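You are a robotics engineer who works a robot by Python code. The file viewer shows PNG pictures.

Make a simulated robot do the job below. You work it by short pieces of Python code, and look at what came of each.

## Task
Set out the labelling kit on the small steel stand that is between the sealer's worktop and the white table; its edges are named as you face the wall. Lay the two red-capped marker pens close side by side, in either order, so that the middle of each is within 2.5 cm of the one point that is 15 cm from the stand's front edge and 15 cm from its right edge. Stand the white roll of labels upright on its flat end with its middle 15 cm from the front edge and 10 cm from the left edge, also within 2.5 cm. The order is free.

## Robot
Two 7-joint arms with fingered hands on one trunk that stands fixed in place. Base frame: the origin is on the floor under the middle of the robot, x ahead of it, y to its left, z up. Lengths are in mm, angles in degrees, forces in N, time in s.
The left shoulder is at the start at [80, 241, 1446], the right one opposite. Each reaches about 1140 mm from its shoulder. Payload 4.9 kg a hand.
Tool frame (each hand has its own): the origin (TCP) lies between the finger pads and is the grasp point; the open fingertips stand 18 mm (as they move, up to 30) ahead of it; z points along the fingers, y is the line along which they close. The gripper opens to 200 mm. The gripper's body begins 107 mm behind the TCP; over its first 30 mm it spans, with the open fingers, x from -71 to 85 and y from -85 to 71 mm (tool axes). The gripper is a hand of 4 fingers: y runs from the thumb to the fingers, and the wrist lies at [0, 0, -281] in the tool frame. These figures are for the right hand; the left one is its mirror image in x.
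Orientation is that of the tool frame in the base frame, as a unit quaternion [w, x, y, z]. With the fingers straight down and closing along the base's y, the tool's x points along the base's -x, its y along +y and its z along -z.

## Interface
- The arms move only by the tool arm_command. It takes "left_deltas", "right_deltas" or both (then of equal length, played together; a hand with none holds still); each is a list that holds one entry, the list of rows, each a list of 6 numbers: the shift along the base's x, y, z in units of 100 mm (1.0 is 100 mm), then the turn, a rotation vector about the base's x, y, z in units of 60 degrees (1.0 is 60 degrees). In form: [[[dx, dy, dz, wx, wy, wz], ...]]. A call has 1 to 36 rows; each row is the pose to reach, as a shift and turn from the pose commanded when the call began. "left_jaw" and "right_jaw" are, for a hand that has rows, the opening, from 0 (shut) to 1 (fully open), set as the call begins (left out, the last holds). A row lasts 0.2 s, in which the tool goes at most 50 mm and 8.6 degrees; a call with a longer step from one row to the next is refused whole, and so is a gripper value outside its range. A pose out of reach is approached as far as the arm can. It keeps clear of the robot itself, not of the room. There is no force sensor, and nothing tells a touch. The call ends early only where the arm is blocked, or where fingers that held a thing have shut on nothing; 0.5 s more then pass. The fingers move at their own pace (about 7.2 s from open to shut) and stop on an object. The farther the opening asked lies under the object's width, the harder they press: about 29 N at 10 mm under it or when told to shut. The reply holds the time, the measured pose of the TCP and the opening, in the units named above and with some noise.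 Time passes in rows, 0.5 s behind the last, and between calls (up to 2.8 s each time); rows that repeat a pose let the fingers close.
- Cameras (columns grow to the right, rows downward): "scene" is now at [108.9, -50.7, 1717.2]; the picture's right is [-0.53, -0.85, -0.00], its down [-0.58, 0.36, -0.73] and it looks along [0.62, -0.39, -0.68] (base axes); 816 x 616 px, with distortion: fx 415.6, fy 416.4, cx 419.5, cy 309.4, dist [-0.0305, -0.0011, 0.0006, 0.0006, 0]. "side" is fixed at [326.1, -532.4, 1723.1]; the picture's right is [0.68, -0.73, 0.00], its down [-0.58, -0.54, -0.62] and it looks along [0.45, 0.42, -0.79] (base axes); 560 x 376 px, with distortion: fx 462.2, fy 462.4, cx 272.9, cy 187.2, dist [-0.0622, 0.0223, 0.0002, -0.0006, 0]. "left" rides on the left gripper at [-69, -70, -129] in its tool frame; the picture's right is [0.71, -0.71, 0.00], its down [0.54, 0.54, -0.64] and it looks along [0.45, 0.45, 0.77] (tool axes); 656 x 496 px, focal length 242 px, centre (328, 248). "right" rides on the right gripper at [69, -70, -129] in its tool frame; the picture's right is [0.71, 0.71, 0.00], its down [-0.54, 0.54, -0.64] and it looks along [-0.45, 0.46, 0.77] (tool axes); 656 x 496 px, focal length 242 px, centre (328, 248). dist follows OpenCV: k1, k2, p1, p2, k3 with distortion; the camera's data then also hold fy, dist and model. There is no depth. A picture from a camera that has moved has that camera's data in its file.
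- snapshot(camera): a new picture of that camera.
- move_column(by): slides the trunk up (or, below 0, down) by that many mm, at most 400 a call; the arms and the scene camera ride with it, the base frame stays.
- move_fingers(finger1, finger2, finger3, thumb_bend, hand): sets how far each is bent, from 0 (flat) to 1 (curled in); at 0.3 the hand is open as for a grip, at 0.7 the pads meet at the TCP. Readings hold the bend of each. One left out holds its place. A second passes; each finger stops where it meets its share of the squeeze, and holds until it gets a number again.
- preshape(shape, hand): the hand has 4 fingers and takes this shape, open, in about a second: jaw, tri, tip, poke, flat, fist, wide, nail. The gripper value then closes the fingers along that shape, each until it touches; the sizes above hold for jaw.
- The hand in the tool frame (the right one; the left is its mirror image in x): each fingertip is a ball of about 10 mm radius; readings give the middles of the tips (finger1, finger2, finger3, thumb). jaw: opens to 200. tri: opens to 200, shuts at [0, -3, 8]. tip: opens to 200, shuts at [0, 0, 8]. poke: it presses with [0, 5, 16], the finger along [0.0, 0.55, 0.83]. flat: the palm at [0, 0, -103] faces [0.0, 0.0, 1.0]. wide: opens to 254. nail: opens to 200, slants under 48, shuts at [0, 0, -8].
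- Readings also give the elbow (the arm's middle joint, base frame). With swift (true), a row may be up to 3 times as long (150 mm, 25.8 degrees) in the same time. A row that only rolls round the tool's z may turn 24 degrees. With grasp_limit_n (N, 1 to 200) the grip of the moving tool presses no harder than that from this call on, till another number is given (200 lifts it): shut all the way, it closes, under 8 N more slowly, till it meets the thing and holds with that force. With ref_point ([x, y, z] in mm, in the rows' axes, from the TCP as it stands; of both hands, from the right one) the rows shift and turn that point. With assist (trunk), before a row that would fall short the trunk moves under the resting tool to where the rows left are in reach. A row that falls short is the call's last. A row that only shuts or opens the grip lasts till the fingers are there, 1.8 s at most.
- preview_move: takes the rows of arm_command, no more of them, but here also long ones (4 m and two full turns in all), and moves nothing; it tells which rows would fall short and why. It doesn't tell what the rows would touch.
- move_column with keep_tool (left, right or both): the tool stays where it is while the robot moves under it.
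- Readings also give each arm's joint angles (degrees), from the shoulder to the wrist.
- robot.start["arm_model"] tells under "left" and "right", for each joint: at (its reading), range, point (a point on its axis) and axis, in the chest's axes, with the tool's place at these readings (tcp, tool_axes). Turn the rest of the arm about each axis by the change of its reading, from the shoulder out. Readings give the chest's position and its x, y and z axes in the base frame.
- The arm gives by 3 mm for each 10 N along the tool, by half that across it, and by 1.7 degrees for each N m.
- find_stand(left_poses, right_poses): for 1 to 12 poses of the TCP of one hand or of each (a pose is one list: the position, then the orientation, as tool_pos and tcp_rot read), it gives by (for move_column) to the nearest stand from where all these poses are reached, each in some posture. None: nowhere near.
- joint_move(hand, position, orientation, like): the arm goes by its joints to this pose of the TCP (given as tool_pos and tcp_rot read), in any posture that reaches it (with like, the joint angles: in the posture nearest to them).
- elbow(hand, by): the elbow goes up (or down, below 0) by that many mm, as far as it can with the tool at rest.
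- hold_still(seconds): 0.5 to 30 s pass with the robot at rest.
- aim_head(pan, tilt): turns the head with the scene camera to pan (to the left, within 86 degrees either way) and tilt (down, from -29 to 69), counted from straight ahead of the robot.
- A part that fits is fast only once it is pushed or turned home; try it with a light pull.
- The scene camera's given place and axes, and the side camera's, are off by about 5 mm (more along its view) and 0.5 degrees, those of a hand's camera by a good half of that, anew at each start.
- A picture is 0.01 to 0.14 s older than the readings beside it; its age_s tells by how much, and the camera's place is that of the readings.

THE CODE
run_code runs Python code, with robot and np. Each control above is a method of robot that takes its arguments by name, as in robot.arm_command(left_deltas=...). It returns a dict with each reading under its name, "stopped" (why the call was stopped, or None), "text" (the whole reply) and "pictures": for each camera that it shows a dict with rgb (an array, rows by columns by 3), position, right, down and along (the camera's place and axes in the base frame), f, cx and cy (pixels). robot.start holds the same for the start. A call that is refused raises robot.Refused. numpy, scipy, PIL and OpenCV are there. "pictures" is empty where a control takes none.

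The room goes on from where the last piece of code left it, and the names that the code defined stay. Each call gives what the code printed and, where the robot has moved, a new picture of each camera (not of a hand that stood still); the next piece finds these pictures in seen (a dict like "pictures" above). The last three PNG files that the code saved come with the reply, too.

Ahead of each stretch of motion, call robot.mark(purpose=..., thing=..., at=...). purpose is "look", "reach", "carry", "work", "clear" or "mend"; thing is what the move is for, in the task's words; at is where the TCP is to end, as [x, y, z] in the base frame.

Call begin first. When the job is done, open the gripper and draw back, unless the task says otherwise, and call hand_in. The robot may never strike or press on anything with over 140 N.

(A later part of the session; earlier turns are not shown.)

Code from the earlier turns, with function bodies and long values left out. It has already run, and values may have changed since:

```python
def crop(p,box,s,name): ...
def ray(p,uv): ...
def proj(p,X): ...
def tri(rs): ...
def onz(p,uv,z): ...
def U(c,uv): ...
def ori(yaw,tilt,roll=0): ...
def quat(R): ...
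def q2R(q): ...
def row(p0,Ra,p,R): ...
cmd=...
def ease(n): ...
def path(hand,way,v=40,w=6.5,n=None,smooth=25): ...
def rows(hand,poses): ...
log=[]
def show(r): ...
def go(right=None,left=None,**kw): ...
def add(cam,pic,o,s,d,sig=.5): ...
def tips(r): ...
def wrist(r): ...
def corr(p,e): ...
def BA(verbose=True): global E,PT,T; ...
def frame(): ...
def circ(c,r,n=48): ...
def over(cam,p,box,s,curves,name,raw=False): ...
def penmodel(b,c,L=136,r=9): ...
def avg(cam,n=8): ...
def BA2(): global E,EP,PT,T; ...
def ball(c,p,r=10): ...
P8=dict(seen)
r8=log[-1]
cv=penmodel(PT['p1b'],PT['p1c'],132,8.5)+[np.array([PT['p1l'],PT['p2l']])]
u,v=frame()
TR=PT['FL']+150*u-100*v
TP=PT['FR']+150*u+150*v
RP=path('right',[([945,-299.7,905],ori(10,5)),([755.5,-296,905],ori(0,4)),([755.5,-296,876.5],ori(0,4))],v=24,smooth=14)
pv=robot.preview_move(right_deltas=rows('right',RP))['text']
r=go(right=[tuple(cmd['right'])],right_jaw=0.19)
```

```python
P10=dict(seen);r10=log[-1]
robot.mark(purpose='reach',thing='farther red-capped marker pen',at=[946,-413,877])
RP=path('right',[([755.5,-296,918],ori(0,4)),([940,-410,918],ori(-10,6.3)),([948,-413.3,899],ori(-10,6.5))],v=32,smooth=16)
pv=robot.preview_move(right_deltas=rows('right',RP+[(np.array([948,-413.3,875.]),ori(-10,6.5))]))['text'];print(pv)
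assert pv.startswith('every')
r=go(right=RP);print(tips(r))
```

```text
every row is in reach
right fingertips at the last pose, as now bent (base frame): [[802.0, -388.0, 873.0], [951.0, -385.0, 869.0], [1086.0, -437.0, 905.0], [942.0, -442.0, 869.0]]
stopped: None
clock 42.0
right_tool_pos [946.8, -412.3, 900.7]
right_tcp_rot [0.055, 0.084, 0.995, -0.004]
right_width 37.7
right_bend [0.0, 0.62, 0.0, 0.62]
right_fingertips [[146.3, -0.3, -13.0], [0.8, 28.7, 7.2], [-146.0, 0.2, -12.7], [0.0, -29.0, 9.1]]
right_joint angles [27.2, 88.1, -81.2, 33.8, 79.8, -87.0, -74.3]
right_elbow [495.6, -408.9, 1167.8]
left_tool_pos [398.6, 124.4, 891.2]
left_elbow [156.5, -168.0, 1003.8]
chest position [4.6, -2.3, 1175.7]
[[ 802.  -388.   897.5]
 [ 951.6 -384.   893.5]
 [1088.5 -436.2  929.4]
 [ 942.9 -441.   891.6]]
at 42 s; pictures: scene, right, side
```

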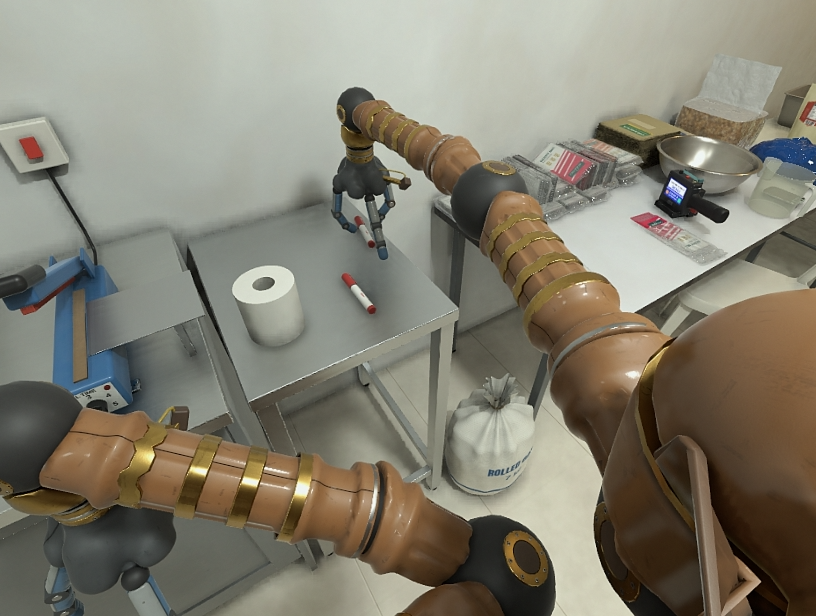

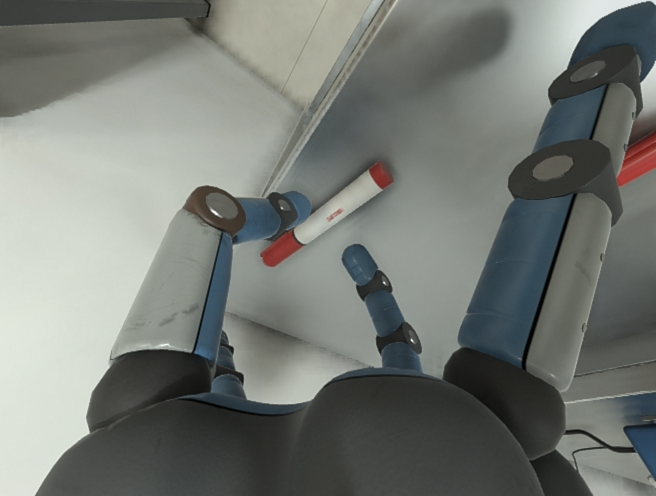

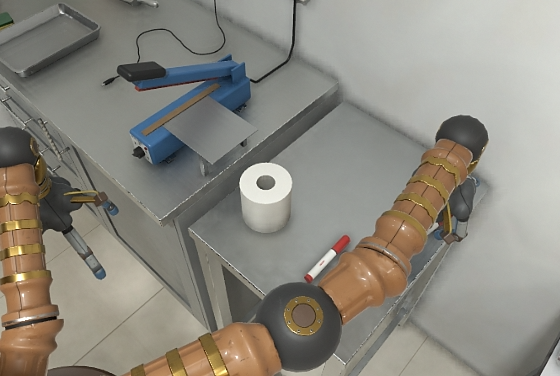

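```python
P11=dict(seen);r11=log[-1]
cv=penmodel(PT['p2b'],PT['p2c'],132,8.5)+[np.array([PT['p2l']])]
over('right',P11['right'],(230,125,440,325),5,cv+[ball(t,P11['right']) for t in tips(r11)],'a.png')
c1=np.array([754.5,-296,866.]);cv=penmodel(c1-[66,0,0],c1+[66,0,0],132,8.5)+[circ(TP+[0,0,9],25)]+[np.linspace(PT[a],PT[b],25) for a,b in [('FR','FL'),('FL','BL'),('FR','BR')]]
over('scene',P11['scene'],(320,250,470,350),8,cv,'b.png')
over('side',P11['side'],(280,215,380,300),10,cv,'c.png')
for d in (4,8,12):
    print(d,robot.preview_move(right_deltas=rows('right',[(np.array([948+d*.985,-413.3-d*.174,876.]),ori(-10,6.5))]))['text'][:130])
```

```text
4 every row is in reach
right fingertips at the last pose, as now bent (base frame): [[805.0, -389.0, 874.0], [955.0, -385.0, 870.0]
8 every row is in reach
right fingertips at the last pose, as now bent (base frame): [[809.0, -390.0, 874.0], [959.0, -386.0, 870.0]
12 every row is in reach
right fingertips at the last pose, as now bent (base frame): [[813.0, -390.0, 874.0], [963.0, -387.0, 870.0]
at 42 s; pictures: scene, side, a.png, b.png, c.png
```

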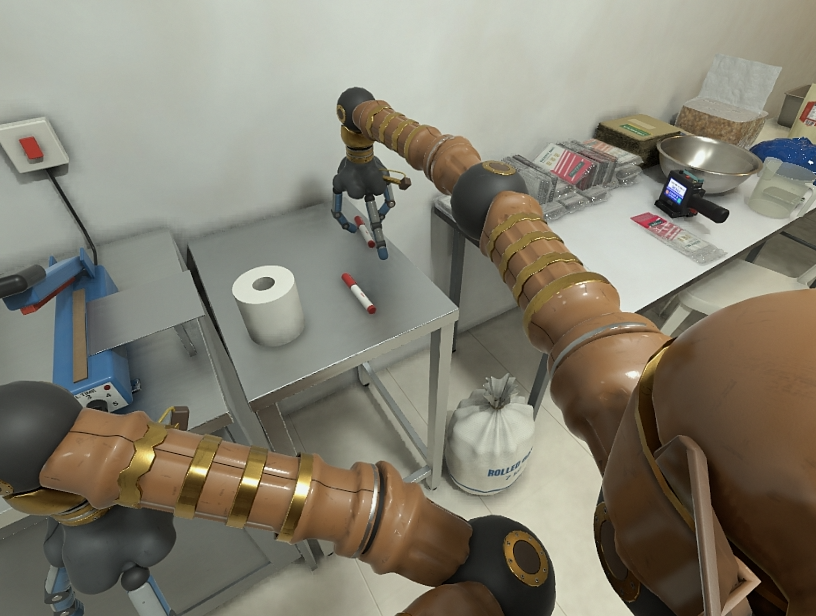

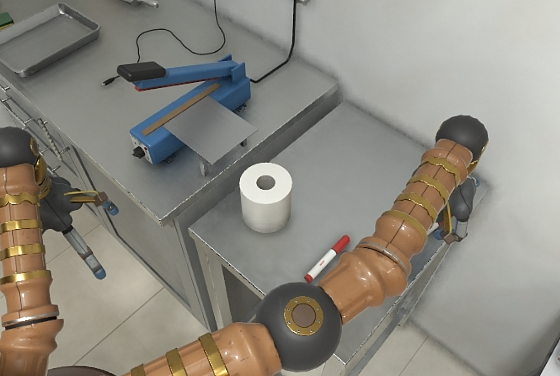

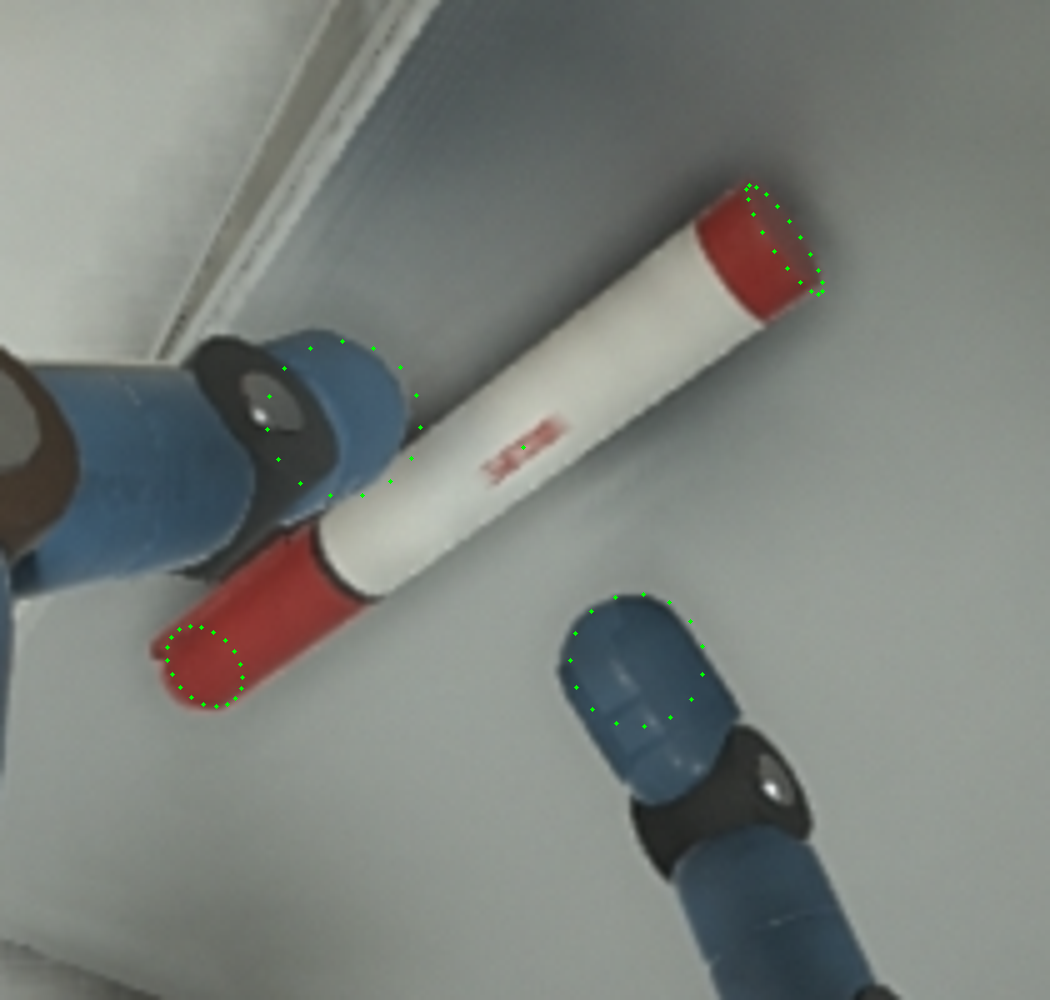

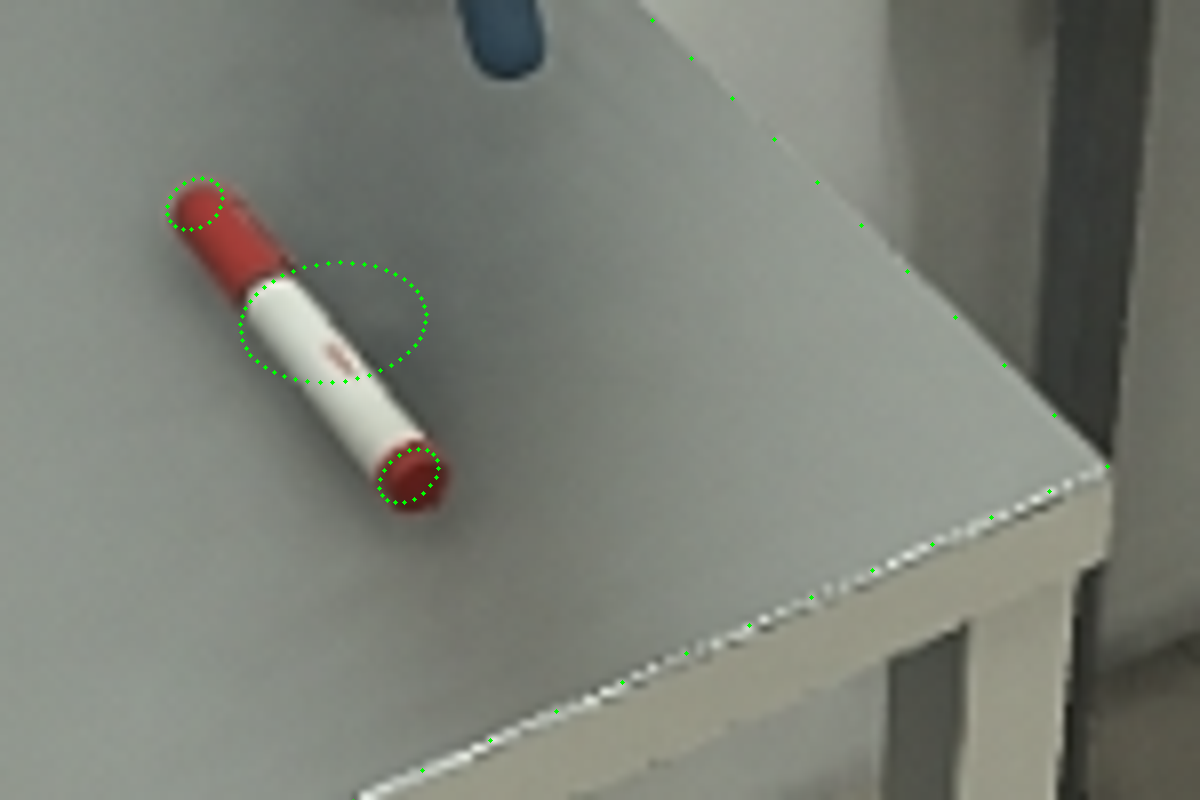

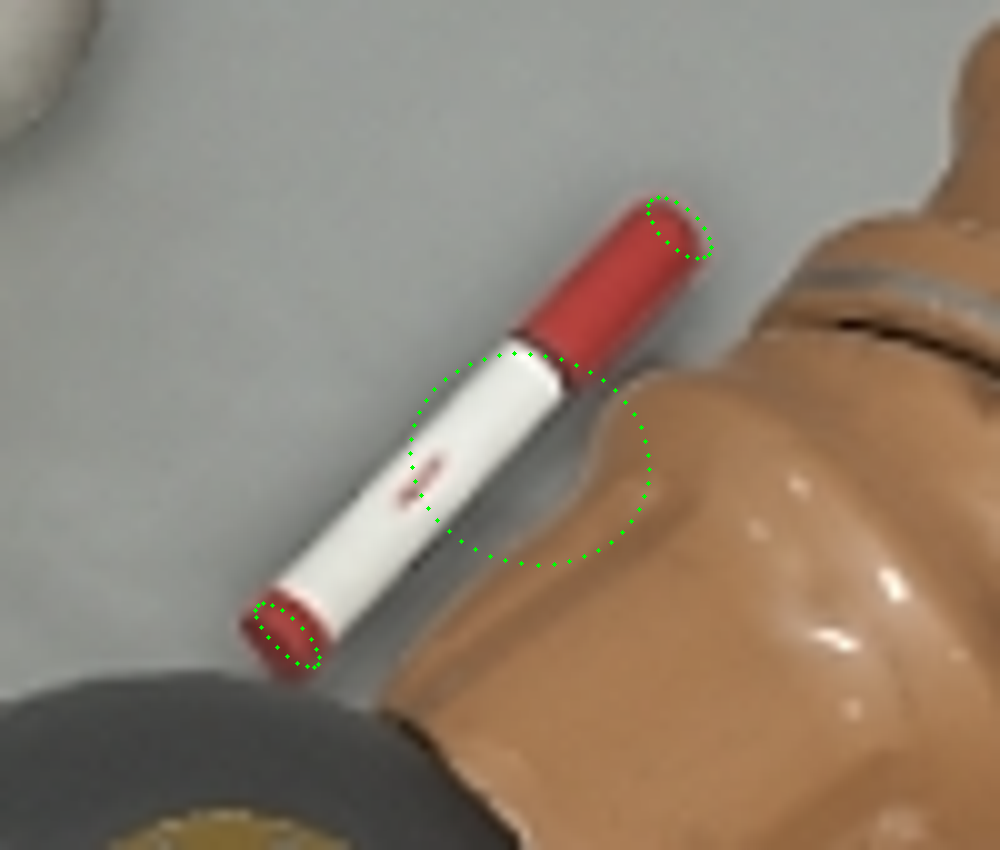

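```python
robot.mark(purpose='reach',thing='farther red-capped marker pen',at=[955,-415,877])
r=go(right=path('right',[([956,-414.9,875.5],ori(-10,6))],n=5),right_jaw=0.16);print(tips(r))
r=robot.move_fingers(finger2=0.7,thumb_bend=0.7,hand='right');log.append(r);show(r);print(tips(r))
```

```text
stopped: None
clock 43.5
right_tool_pos [955.9, -416.2, 879.4]
right_tcp_rot [0.053, 0.084, 0.995, -0.004]
right_width 31.6
right_bend [0.0, 0.64, 0.0, 0.64]
right_fingertips [[146.3, -0.3, -13.0], [-0.1, 25.2, 8.0], [-146.0, 0.2, -12.7], [0.6, -24.2, 8.2]]
right_joint angles [23.1, 87.1, -80.7, 24.9, 79.2, -85.1, -78.8]
right_elbow [506.3, -379.1, 1164.6]
left_tool_pos [398.3, 124.4, 891.3]
left_elbow [156.5, -168.0, 1003.8]
chest position [5.4, -2.3, 1175.9]
[[ 811.1 -391.9  876.8]
 [ 961.1 -391.5  871.5]
 [1097.7 -440.1  907.5]
 [ 952.1 -440.1  871.2]]
stopped: None
clock 44.8
right_tool_pos [956.0, -414.9, 881.9]
right_tcp_rot [0.053, 0.084, 0.995, -0.004]
right_width 134.4
right_bend [0.0, 0.65, 0.0, 0.65]
right_fingertips [[146.3, -0.3, -13.0], [-0.1, 22.7, 8.1], [-146.0, 0.2, -12.7], [0.8, -21.7, 8.2]]
right_joint angles [23.0, 87.2, -80.8, 24.9, 79.1, -85.1, -78.8]
right_elbow [506.2, -378.6, 1162.3]
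left_tool_pos [398.4, 124.7, 891.2]
left_elbow [159.0, -166.1, 999.9]
chest position [5.4, -2.1, 1175.9]
[[ 811.2 -390.6  879.3]
 [ 960.8 -392.7  873.9]
 [1097.8 -438.8  910. ]
 [ 952.4 -436.3  873.6]]
at 45 s; pictures: scene, right, side
```

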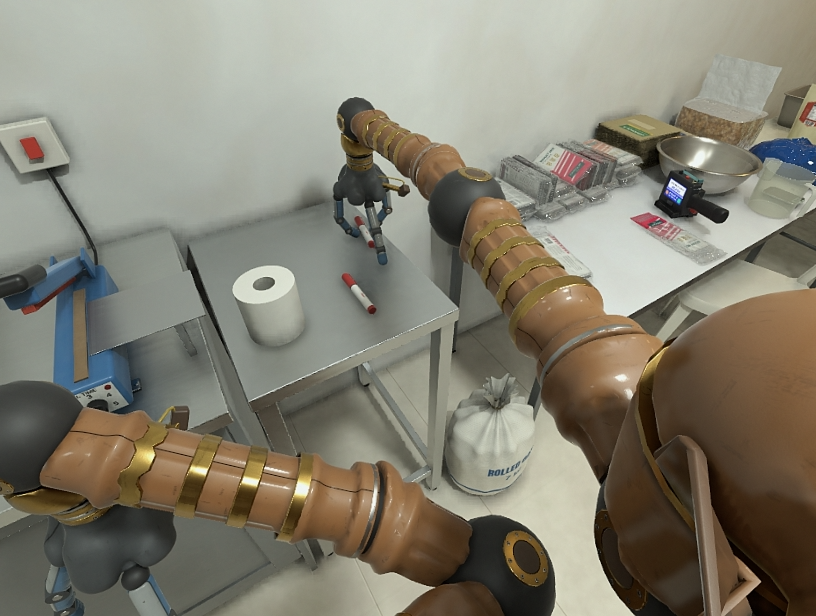

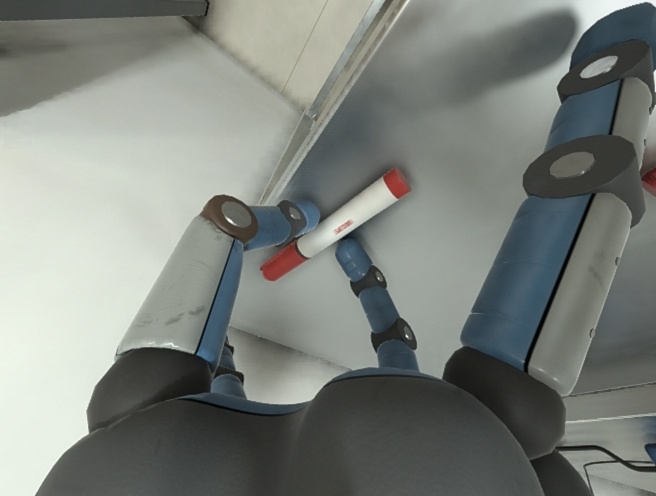

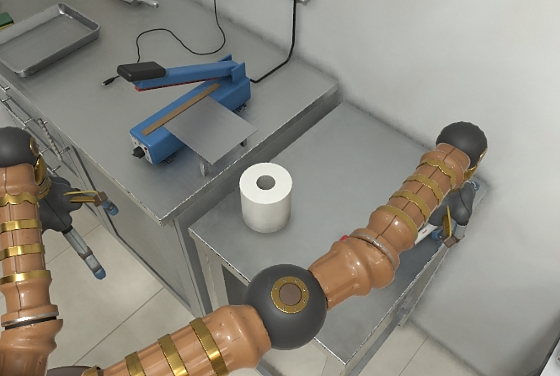

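```python
robot.mark(purpose='mend',thing='farther red-capped marker pen',at=[955,-415,879])
r=go(right=path('right',[([956,-414.9,878.5],ori(-10,6))],n=1),grasp_limit_n=12);print(tips(r))
r=robot.move_fingers(finger2=0.7,thumb_bend=0.7,hand='right');log.append(r);show(r);print(tips(r))
```

```text
stopped: None
clock 45.6
right_tool_pos [955.4, -415.1, 880.9]
right_tcp_rot [0.053, 0.084, 0.995, -0.004]
right_width 134.4
right_bend [0.0, 0.66, 0.0, 0.66]
right_fingertips [[146.3, -0.3, -13.0], [0.2, 21.4, 8.5], [-146.0, 0.2, -12.7], [0.5, -22.2, 8.7]]
right_joint angles [23.0, 87.2, -80.7, 24.8, 79.1, -85.2, -78.8]
right_elbow [506.2, -378.6, 1162.3]
left_tool_pos [398.5, 124.4, 891.3]
left_elbow [157.7, -166.3, 999.0]
chest position [5.8, -2.4, 1175.8]
[[ 810.6 -390.8  878.3]
 [ 959.7 -394.1  872.4]
 [1097.2 -439.   909. ]
 [ 952.1 -437.   872.2]]
stopped: None
clock 46.9
right_tool_pos [955.0, -417.7, 883.3]
right_tcp_rot [0.052, 0.084, 0.995, -0.004]
right_width 133.3
right_bend [0.0, 0.65, 0.0, 0.7]
right_fingertips [[146.3, -0.3, -13.0], [-0.1, 19.5, 11.2], [-146.0, 0.2, -12.7], [0.2, -11.1, 10.0]]
right_joint angles [22.4, 87.5, -80.6, 23.4, 79.2, -85.2, -79.7]
right_elbow [511.7, -374.7, 1163.8]
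left_tool_pos [398.3, 124.5, 891.3]
left_elbow [157.7, -166.3, 999.0]
chest position [5.2, -2.4, 1175.9]
[[ 810.2 -393.4  881. ]
 [ 959.5 -398.7  872.2]
 [1096.9 -441.6  911.1]
 [ 954.  -428.8  873.3]]
at 47 s; pictures: scene, side
```

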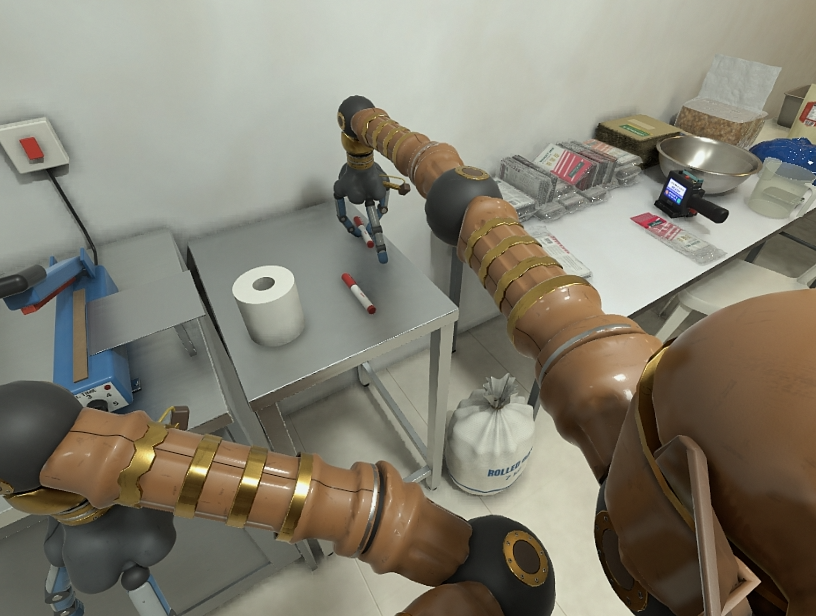

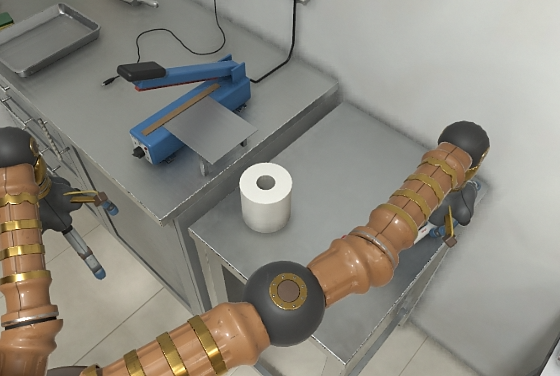

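```python
r12=log[-1];A12,_=avg('right',3)
cv=penmodel(PT['p2b'],PT['p2c'],132,8.5)+[np.array([PT['p2l']])]
over('right',A12,(230,125,440,325),5,cv+[ball(t,A12) for t in tips(r12)],'a.png')
crop(seen['scene'],(315,180,425,280),9,'b.png')
```

```text
right sd [0.0, 0.0, 0.0] [0.0, 0.0, 0.0] ['stopped', 'text', 'taken', 'pictures']
at 47 s; pictures: a.png, b.png
```

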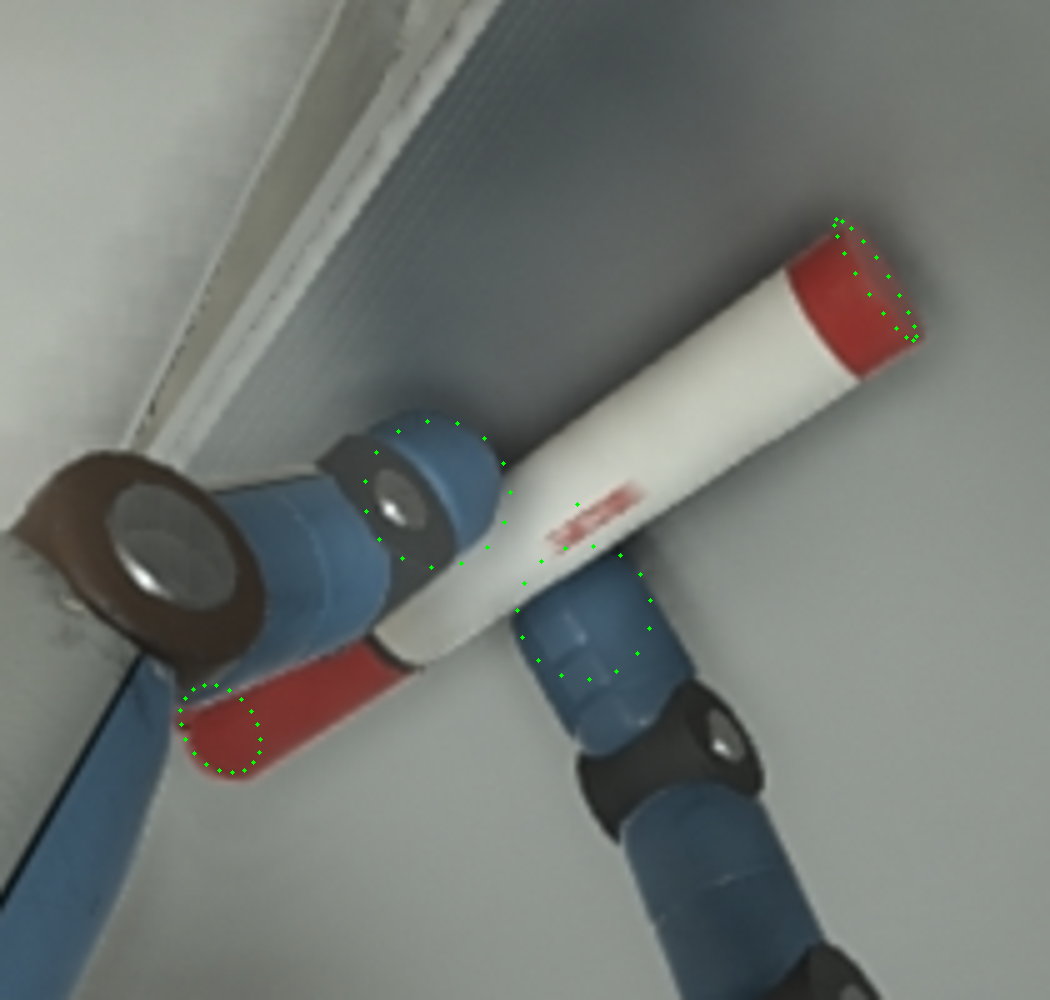

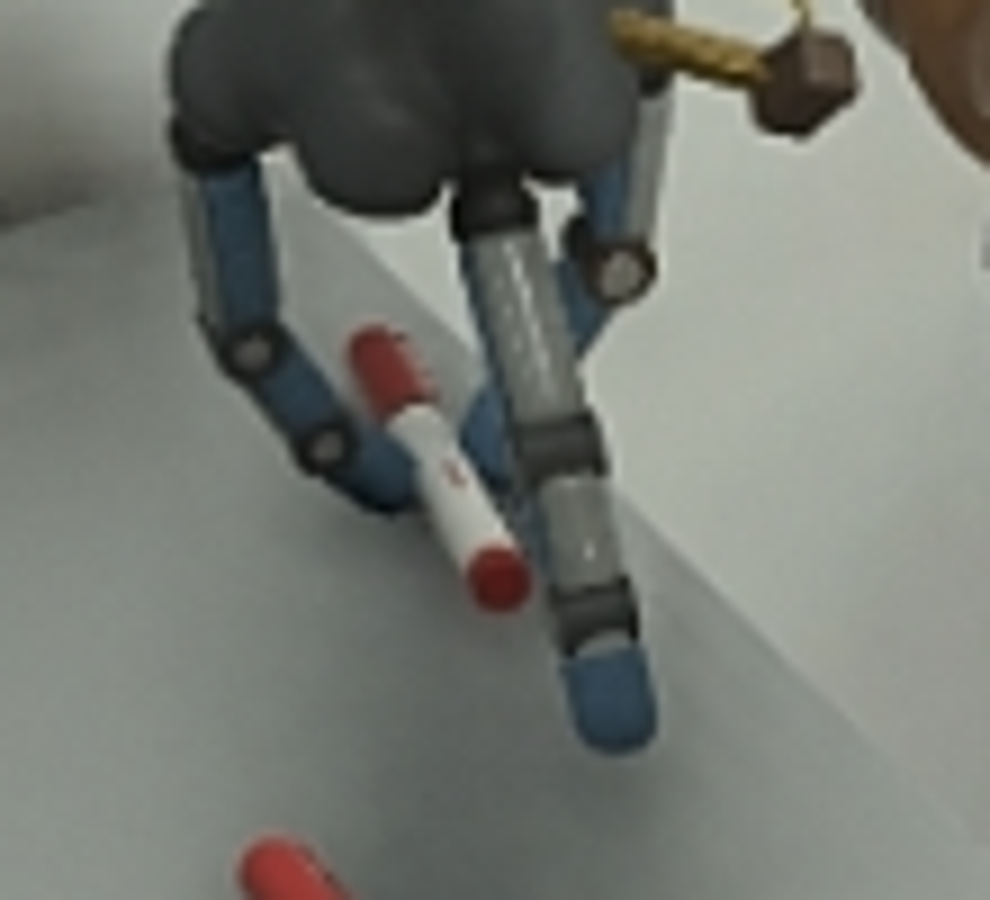

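```python
robot.mark(purpose='carry',thing='farther red-capped marker pen',at=[746,-350,881])
r=go(right=path('right',[([954,-414.5,902],ori(-10,6)),([930,-406,905],ori(-9,6))],v=11,smooth=8));print(tips(r))
A13=robot.snapshot(camera='right')['pictures']['right'];crop(A13,(230,125,440,325),5,'a.png')
```

```text
stopped: None
clock 48.9
right_tool_pos [928.8, -405.5, 907.7]
right_tcp_rot [0.051, 0.077, 0.996, -0.005]
right_width 132.6
right_bend [0.0, 0.63, 0.0, 0.7]
right_fingertips [[146.3, -0.3, -13.0], [-0.7, 23.0, 12.8], [-146.0, 0.2, -12.7], [0.1, -8.0, 7.3]]
right_joint angles [31.5, 88.5, -82.8, 43.4, 81.4, -88.1, -69.7]
right_elbow [484.8, -440.2, 1171.3]
left_tool_pos [398.7, 124.4, 891.2]
left_elbow [157.7, -167.9, 997.8]
chest position [5.9, -2.0, 1176.3]
[[ 783.6 -383.2  905.7]
 [ 934.3 -383.1  895. ]
 [1071.1 -427.4  935.3]
 [ 928.2 -413.5  900.4]]
at 49 s; pictures: scene, right, side, a.png
```

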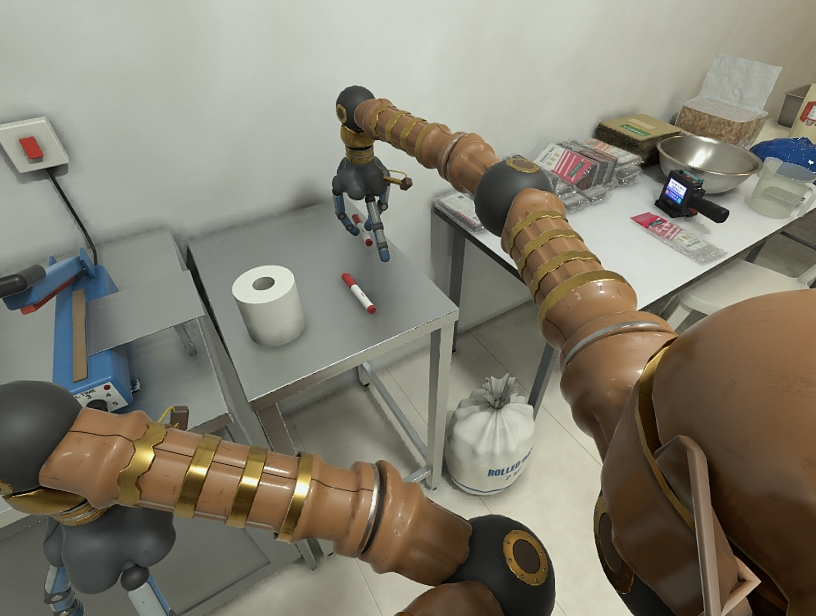

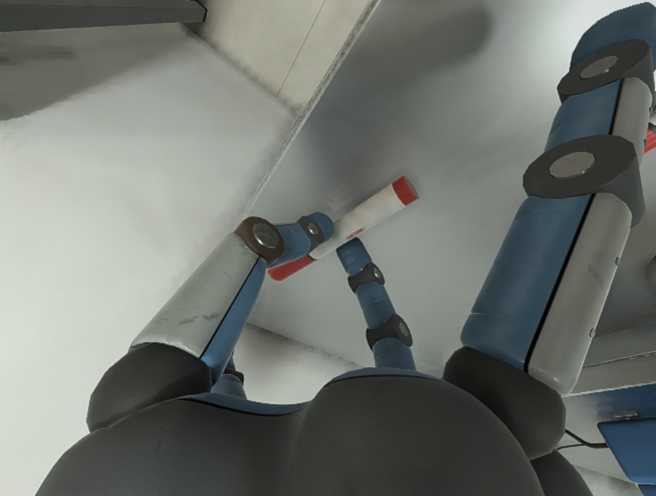

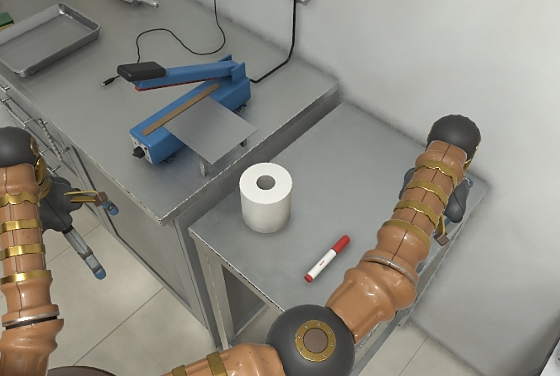

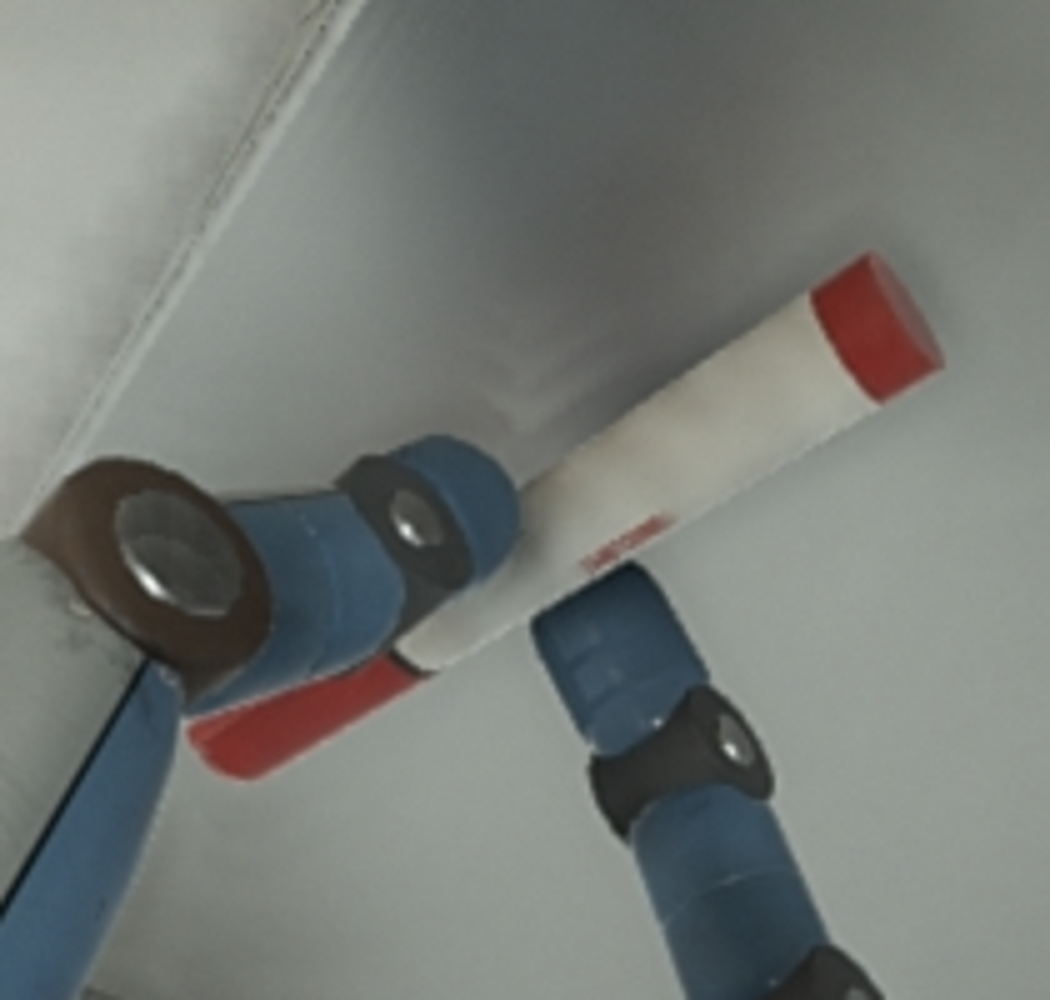

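```python
robot.mark(purpose='carry',thing='farther red-capped marker pen',at=[746,-362,883])
r=go(right=path('right',[([748.5,-362,905],ori(0,6)),([748.5,-362,881],ori(0,6))],v=23,smooth=12));print(tips(r))
A14=robot.snapshot(camera='right')['pictures']['right'];crop(A14,(230,125,490,355),4,'a.png')
B14=robot.snapshot(camera='scene')['pictures']['scene'];crop(B14,(320,240,440,340),9,'b.png')
```

```text
stopped: None
clock 52.4
right_tool_pos [745.3, -359.3, 884.8]
right_tcp_rot [0.051, 0.0, 0.999, 0.002]
right_width 133.0
right_bend [0.0, 0.63, 0.0, 0.7]
right_fingertips [[146.3, -0.3, -13.0], [-0.1, 21.9, 13.2], [-146.0, 0.2, -12.7], [0.4, -10.0, 8.3]]
right_joint angles [55.4, 83.6, -84.8, 94.7, 80.5, -90.8, -51.5]
right_elbow [365.8, -584.8, 1132.1]
left_tool_pos [398.5, 124.5, 891.1]
left_elbow [155.3, -166.4, 1000.2]
chest position [3.4, -2.8, 1175.6]
[[ 598.4 -359.6  882.8]
 [ 746.7 -337.3  871.8]
 [ 889.2 -359.2  912.3]
 [ 745.7 -369.3  876.5]]
at 53 s; pictures: scene, right, side, a.png, b.png
```

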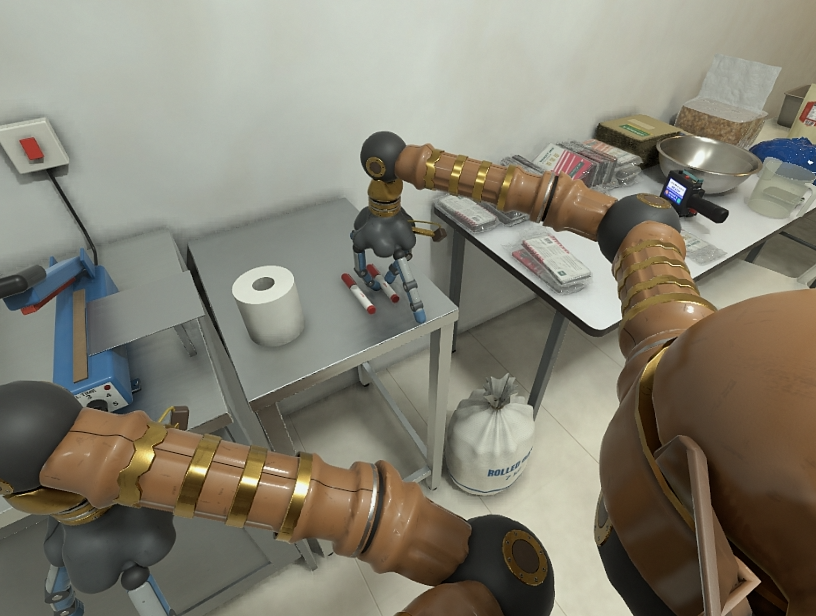

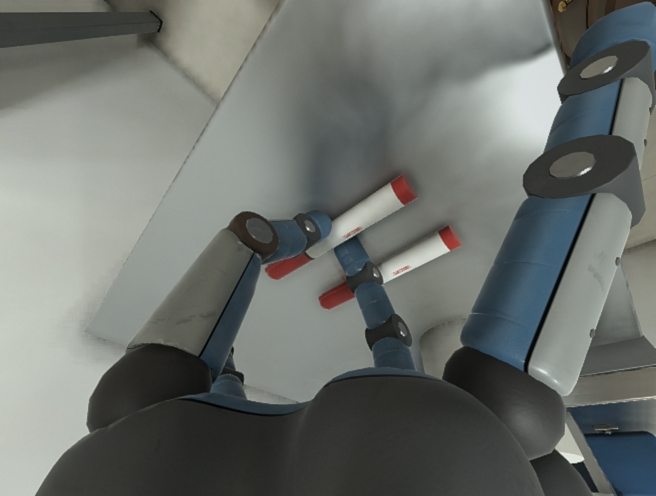

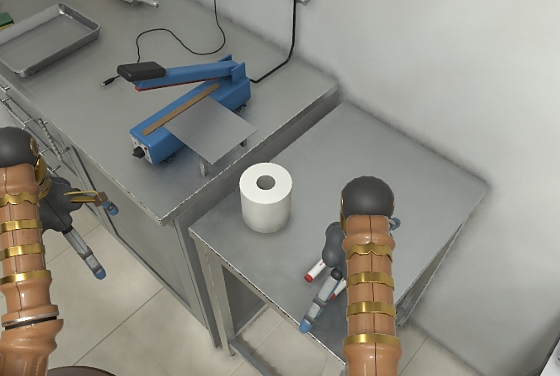

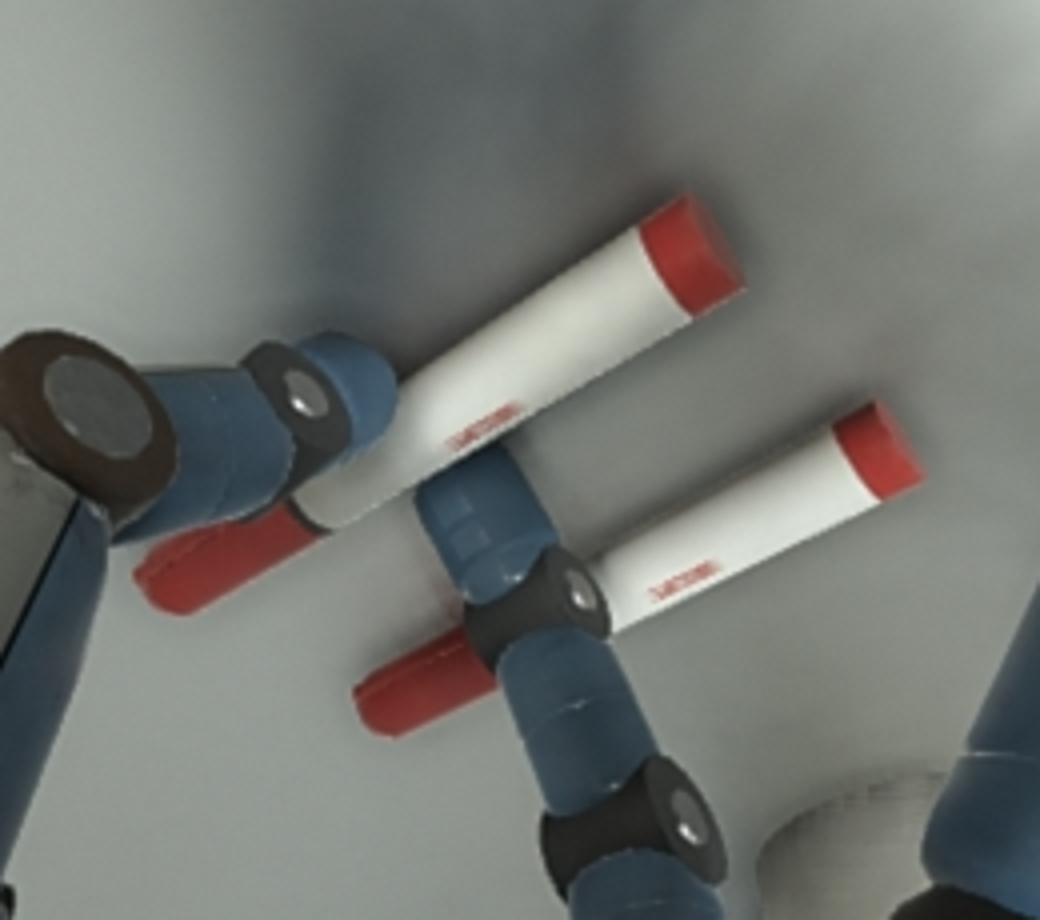

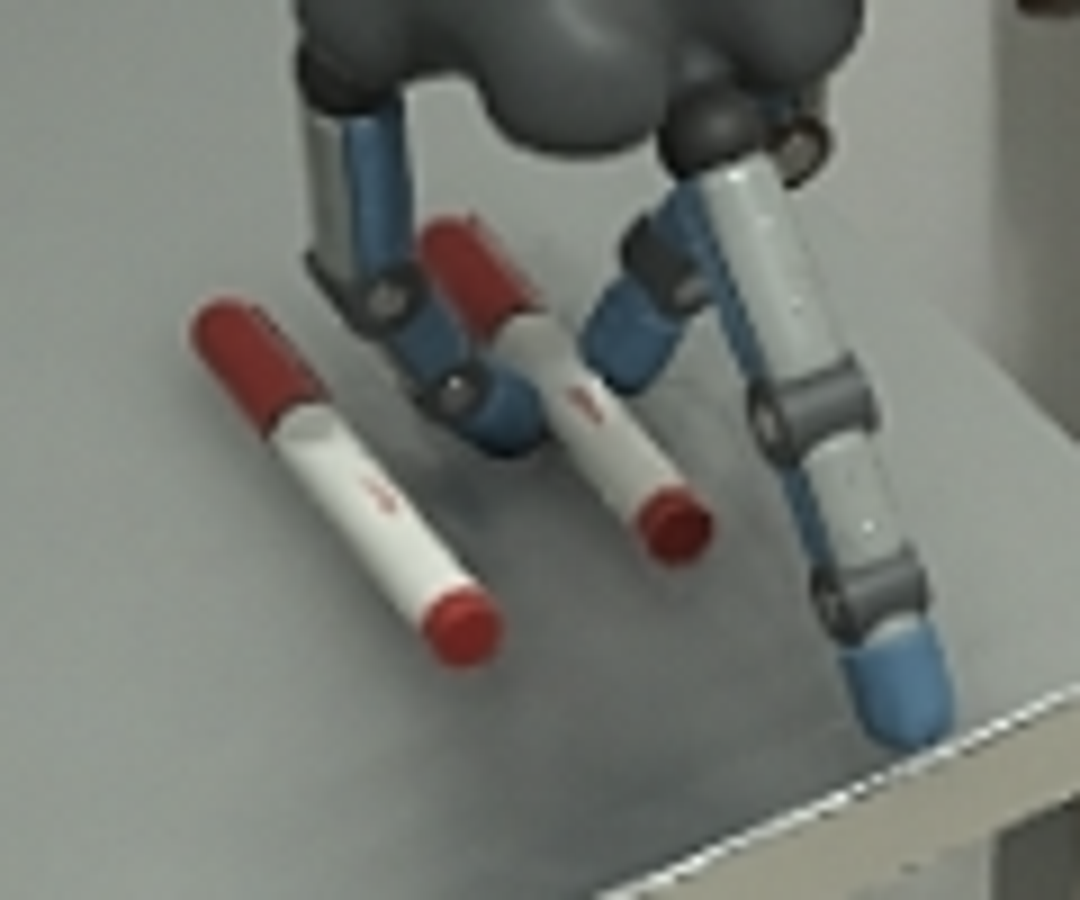

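```python
robot.mark(purpose='clear',thing='farther red-capped marker pen',at=[748,-360,908])
r=robot.move_fingers(finger2=0.615,thumb_bend=0.615,hand='right');log.append(r);show(r);print(tips(r))
A15=robot.snapshot(camera='right')['pictures']['right'];crop(A15,(230,125,490,355),4,'a.png')
B15=robot.snapshot(camera='scene')['pictures']['scene'];crop(B15,(320,240,440,340),9,'b.png')
```

```text
stopped: None
clock 54.4
right_tool_pos [745.8, -361.3, 883.3]
right_tcp_rot [0.051, 0.0, 0.999, 0.002]
right_width 134.7
right_bend [0.0, 0.62, 0.0, 0.63]
right_fingertips [[146.3, -0.3, -13.0], [-0.6, 25.3, 11.6], [-146.0, 0.2, -12.7], [0.2, -26.6, 7.9]]
right_joint angles [55.5, 83.6, -84.8, 94.7, 80.4, -90.8, -51.6]
right_elbow [366.2, -586.1, 1129.3]
left_tool_pos [398.6, 124.4, 891.2]
left_elbow [155.3, -166.4, 1000.2]
chest position [3.4, -3.0, 1175.6]
[[ 598.9 -361.6  881.3]
 [ 747.6 -336.   871.9]
 [ 889.7 -361.2  910.8]
 [ 746.4 -387.9  875.3]]
at 54 s; pictures: scene, side, a.png, b.png
```

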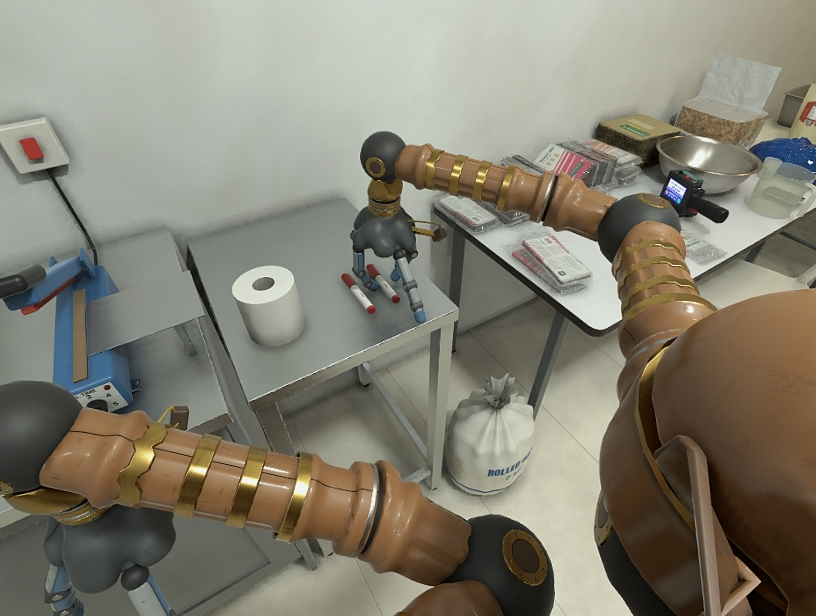

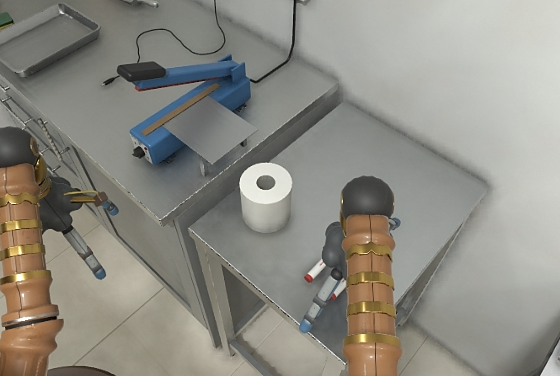

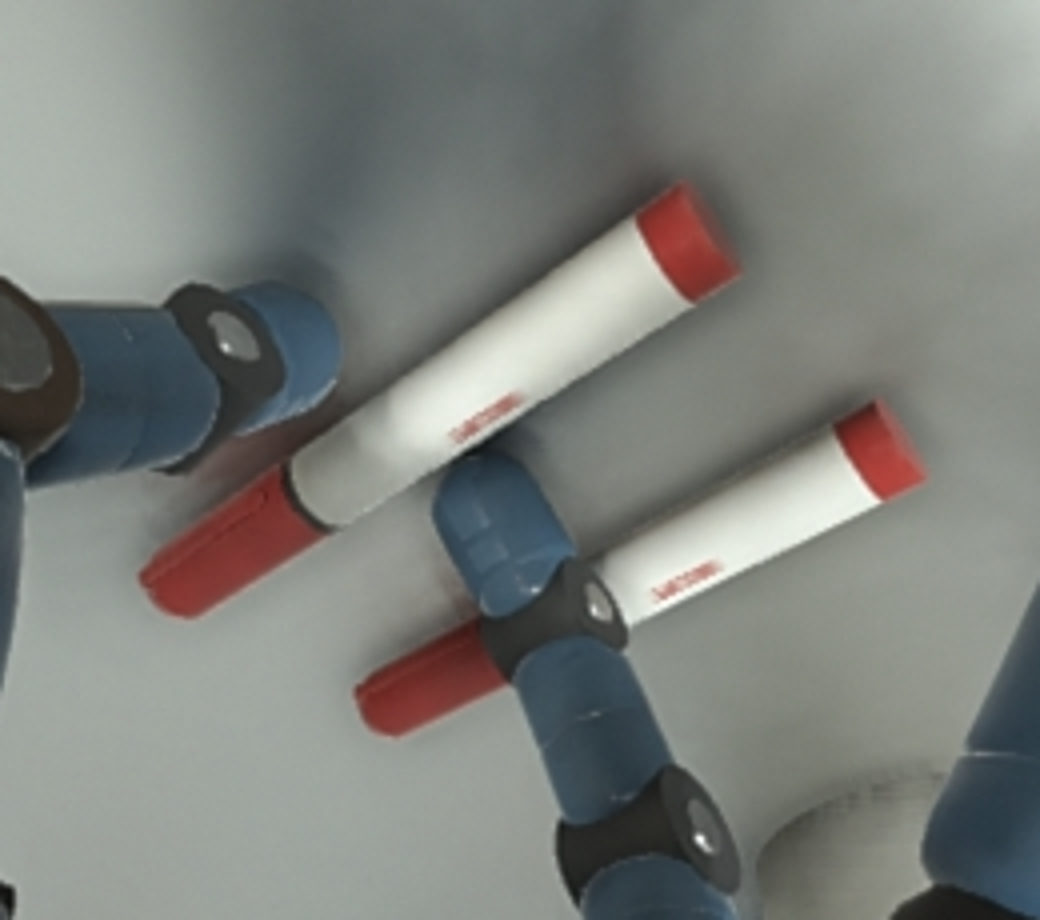

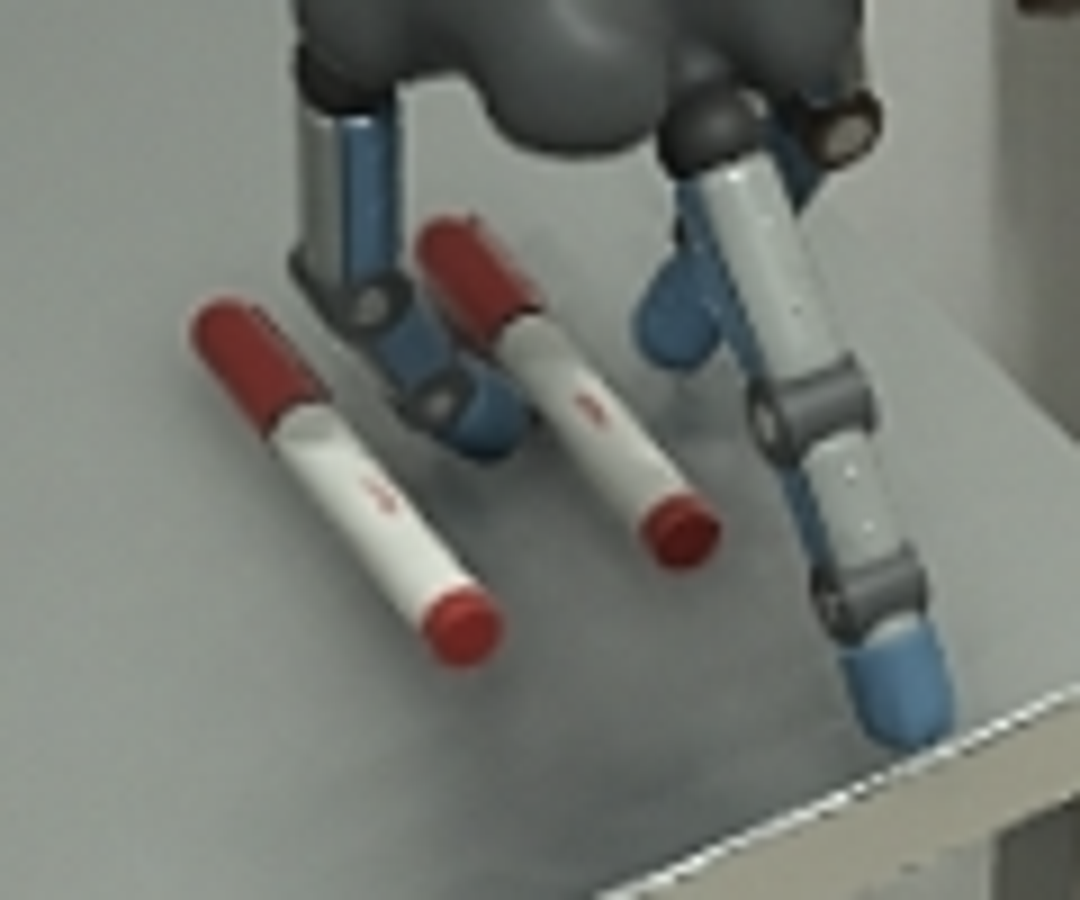

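```python
robot.mark(purpose='clear',thing='farther red-capped marker pen',at=[748,-361,904])
r=go(right=path('right',[([750,-361,903],ori(0,5))],n=3))
robot.mark(purpose='reach',thing='two red-capped marker pens',at=[753,-325,881])
r=go(right=path('right',[([755.5,-325.5,901],ori(0,2))],n=9),right_jaw=0.46);print(tips(r))
```

```text
stopped: None
clock 55.5
right_tool_pos [748.2, -359.9, 903.2]
right_tcp_rot [0.044, 0.001, 0.999, 0.002]
right_width 136.0
right_bend [0.0, 0.59, 0.0, 0.61]
right_fingertips [[146.3, -0.3, -13.0], [-1.0, 34.2, 13.9], [-146.0, 0.2, -12.7], [-0.5, -32.0, 7.2]]
right_joint angles [54.6, 84.9, -83.3, 93.7, 82.1, -92.8, -51.8]
right_elbow [370.1, -582.5, 1139.9]
left_tool_pos [398.7, 124.3, 891.2]
left_elbow [155.3, -166.4, 1000.2]
chest position [3.9, -3.1, 1175.5]
stopped: None
clock 57.6
right_tool_pos [752.7, -324.5, 901.6]
right_tcp_rot [0.018, -0.001, 1.0, -0.002]
right_width 92.4
right_bend [0.0, 0.52, 0.0, 0.51]
right_fingertips [[146.3, -0.3, -13.0], [0.8, 56.1, 8.2], [-146.0, 0.2, -12.7], [0.5, -56.6, 7.4]]
right_joint angles [50.1, 85.5, -83.9, 91.0, 83.8, -94.6, -49.8]
right_elbow [398.3, -554.3, 1148.2]
left_tool_pos [398.8, 124.6, 891.1]
left_elbow [155.3, -166.4, 1000.2]
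chest position [5.5, -3.7, 1177.1]
[[ 606.  -325.1  909.3]
 [ 752.1 -268.4  893.2]
 [ 898.1 -323.9  919.5]
 [ 752.6 -381.1  894.4]]
at 58 s; pictures: scene, right, side
```

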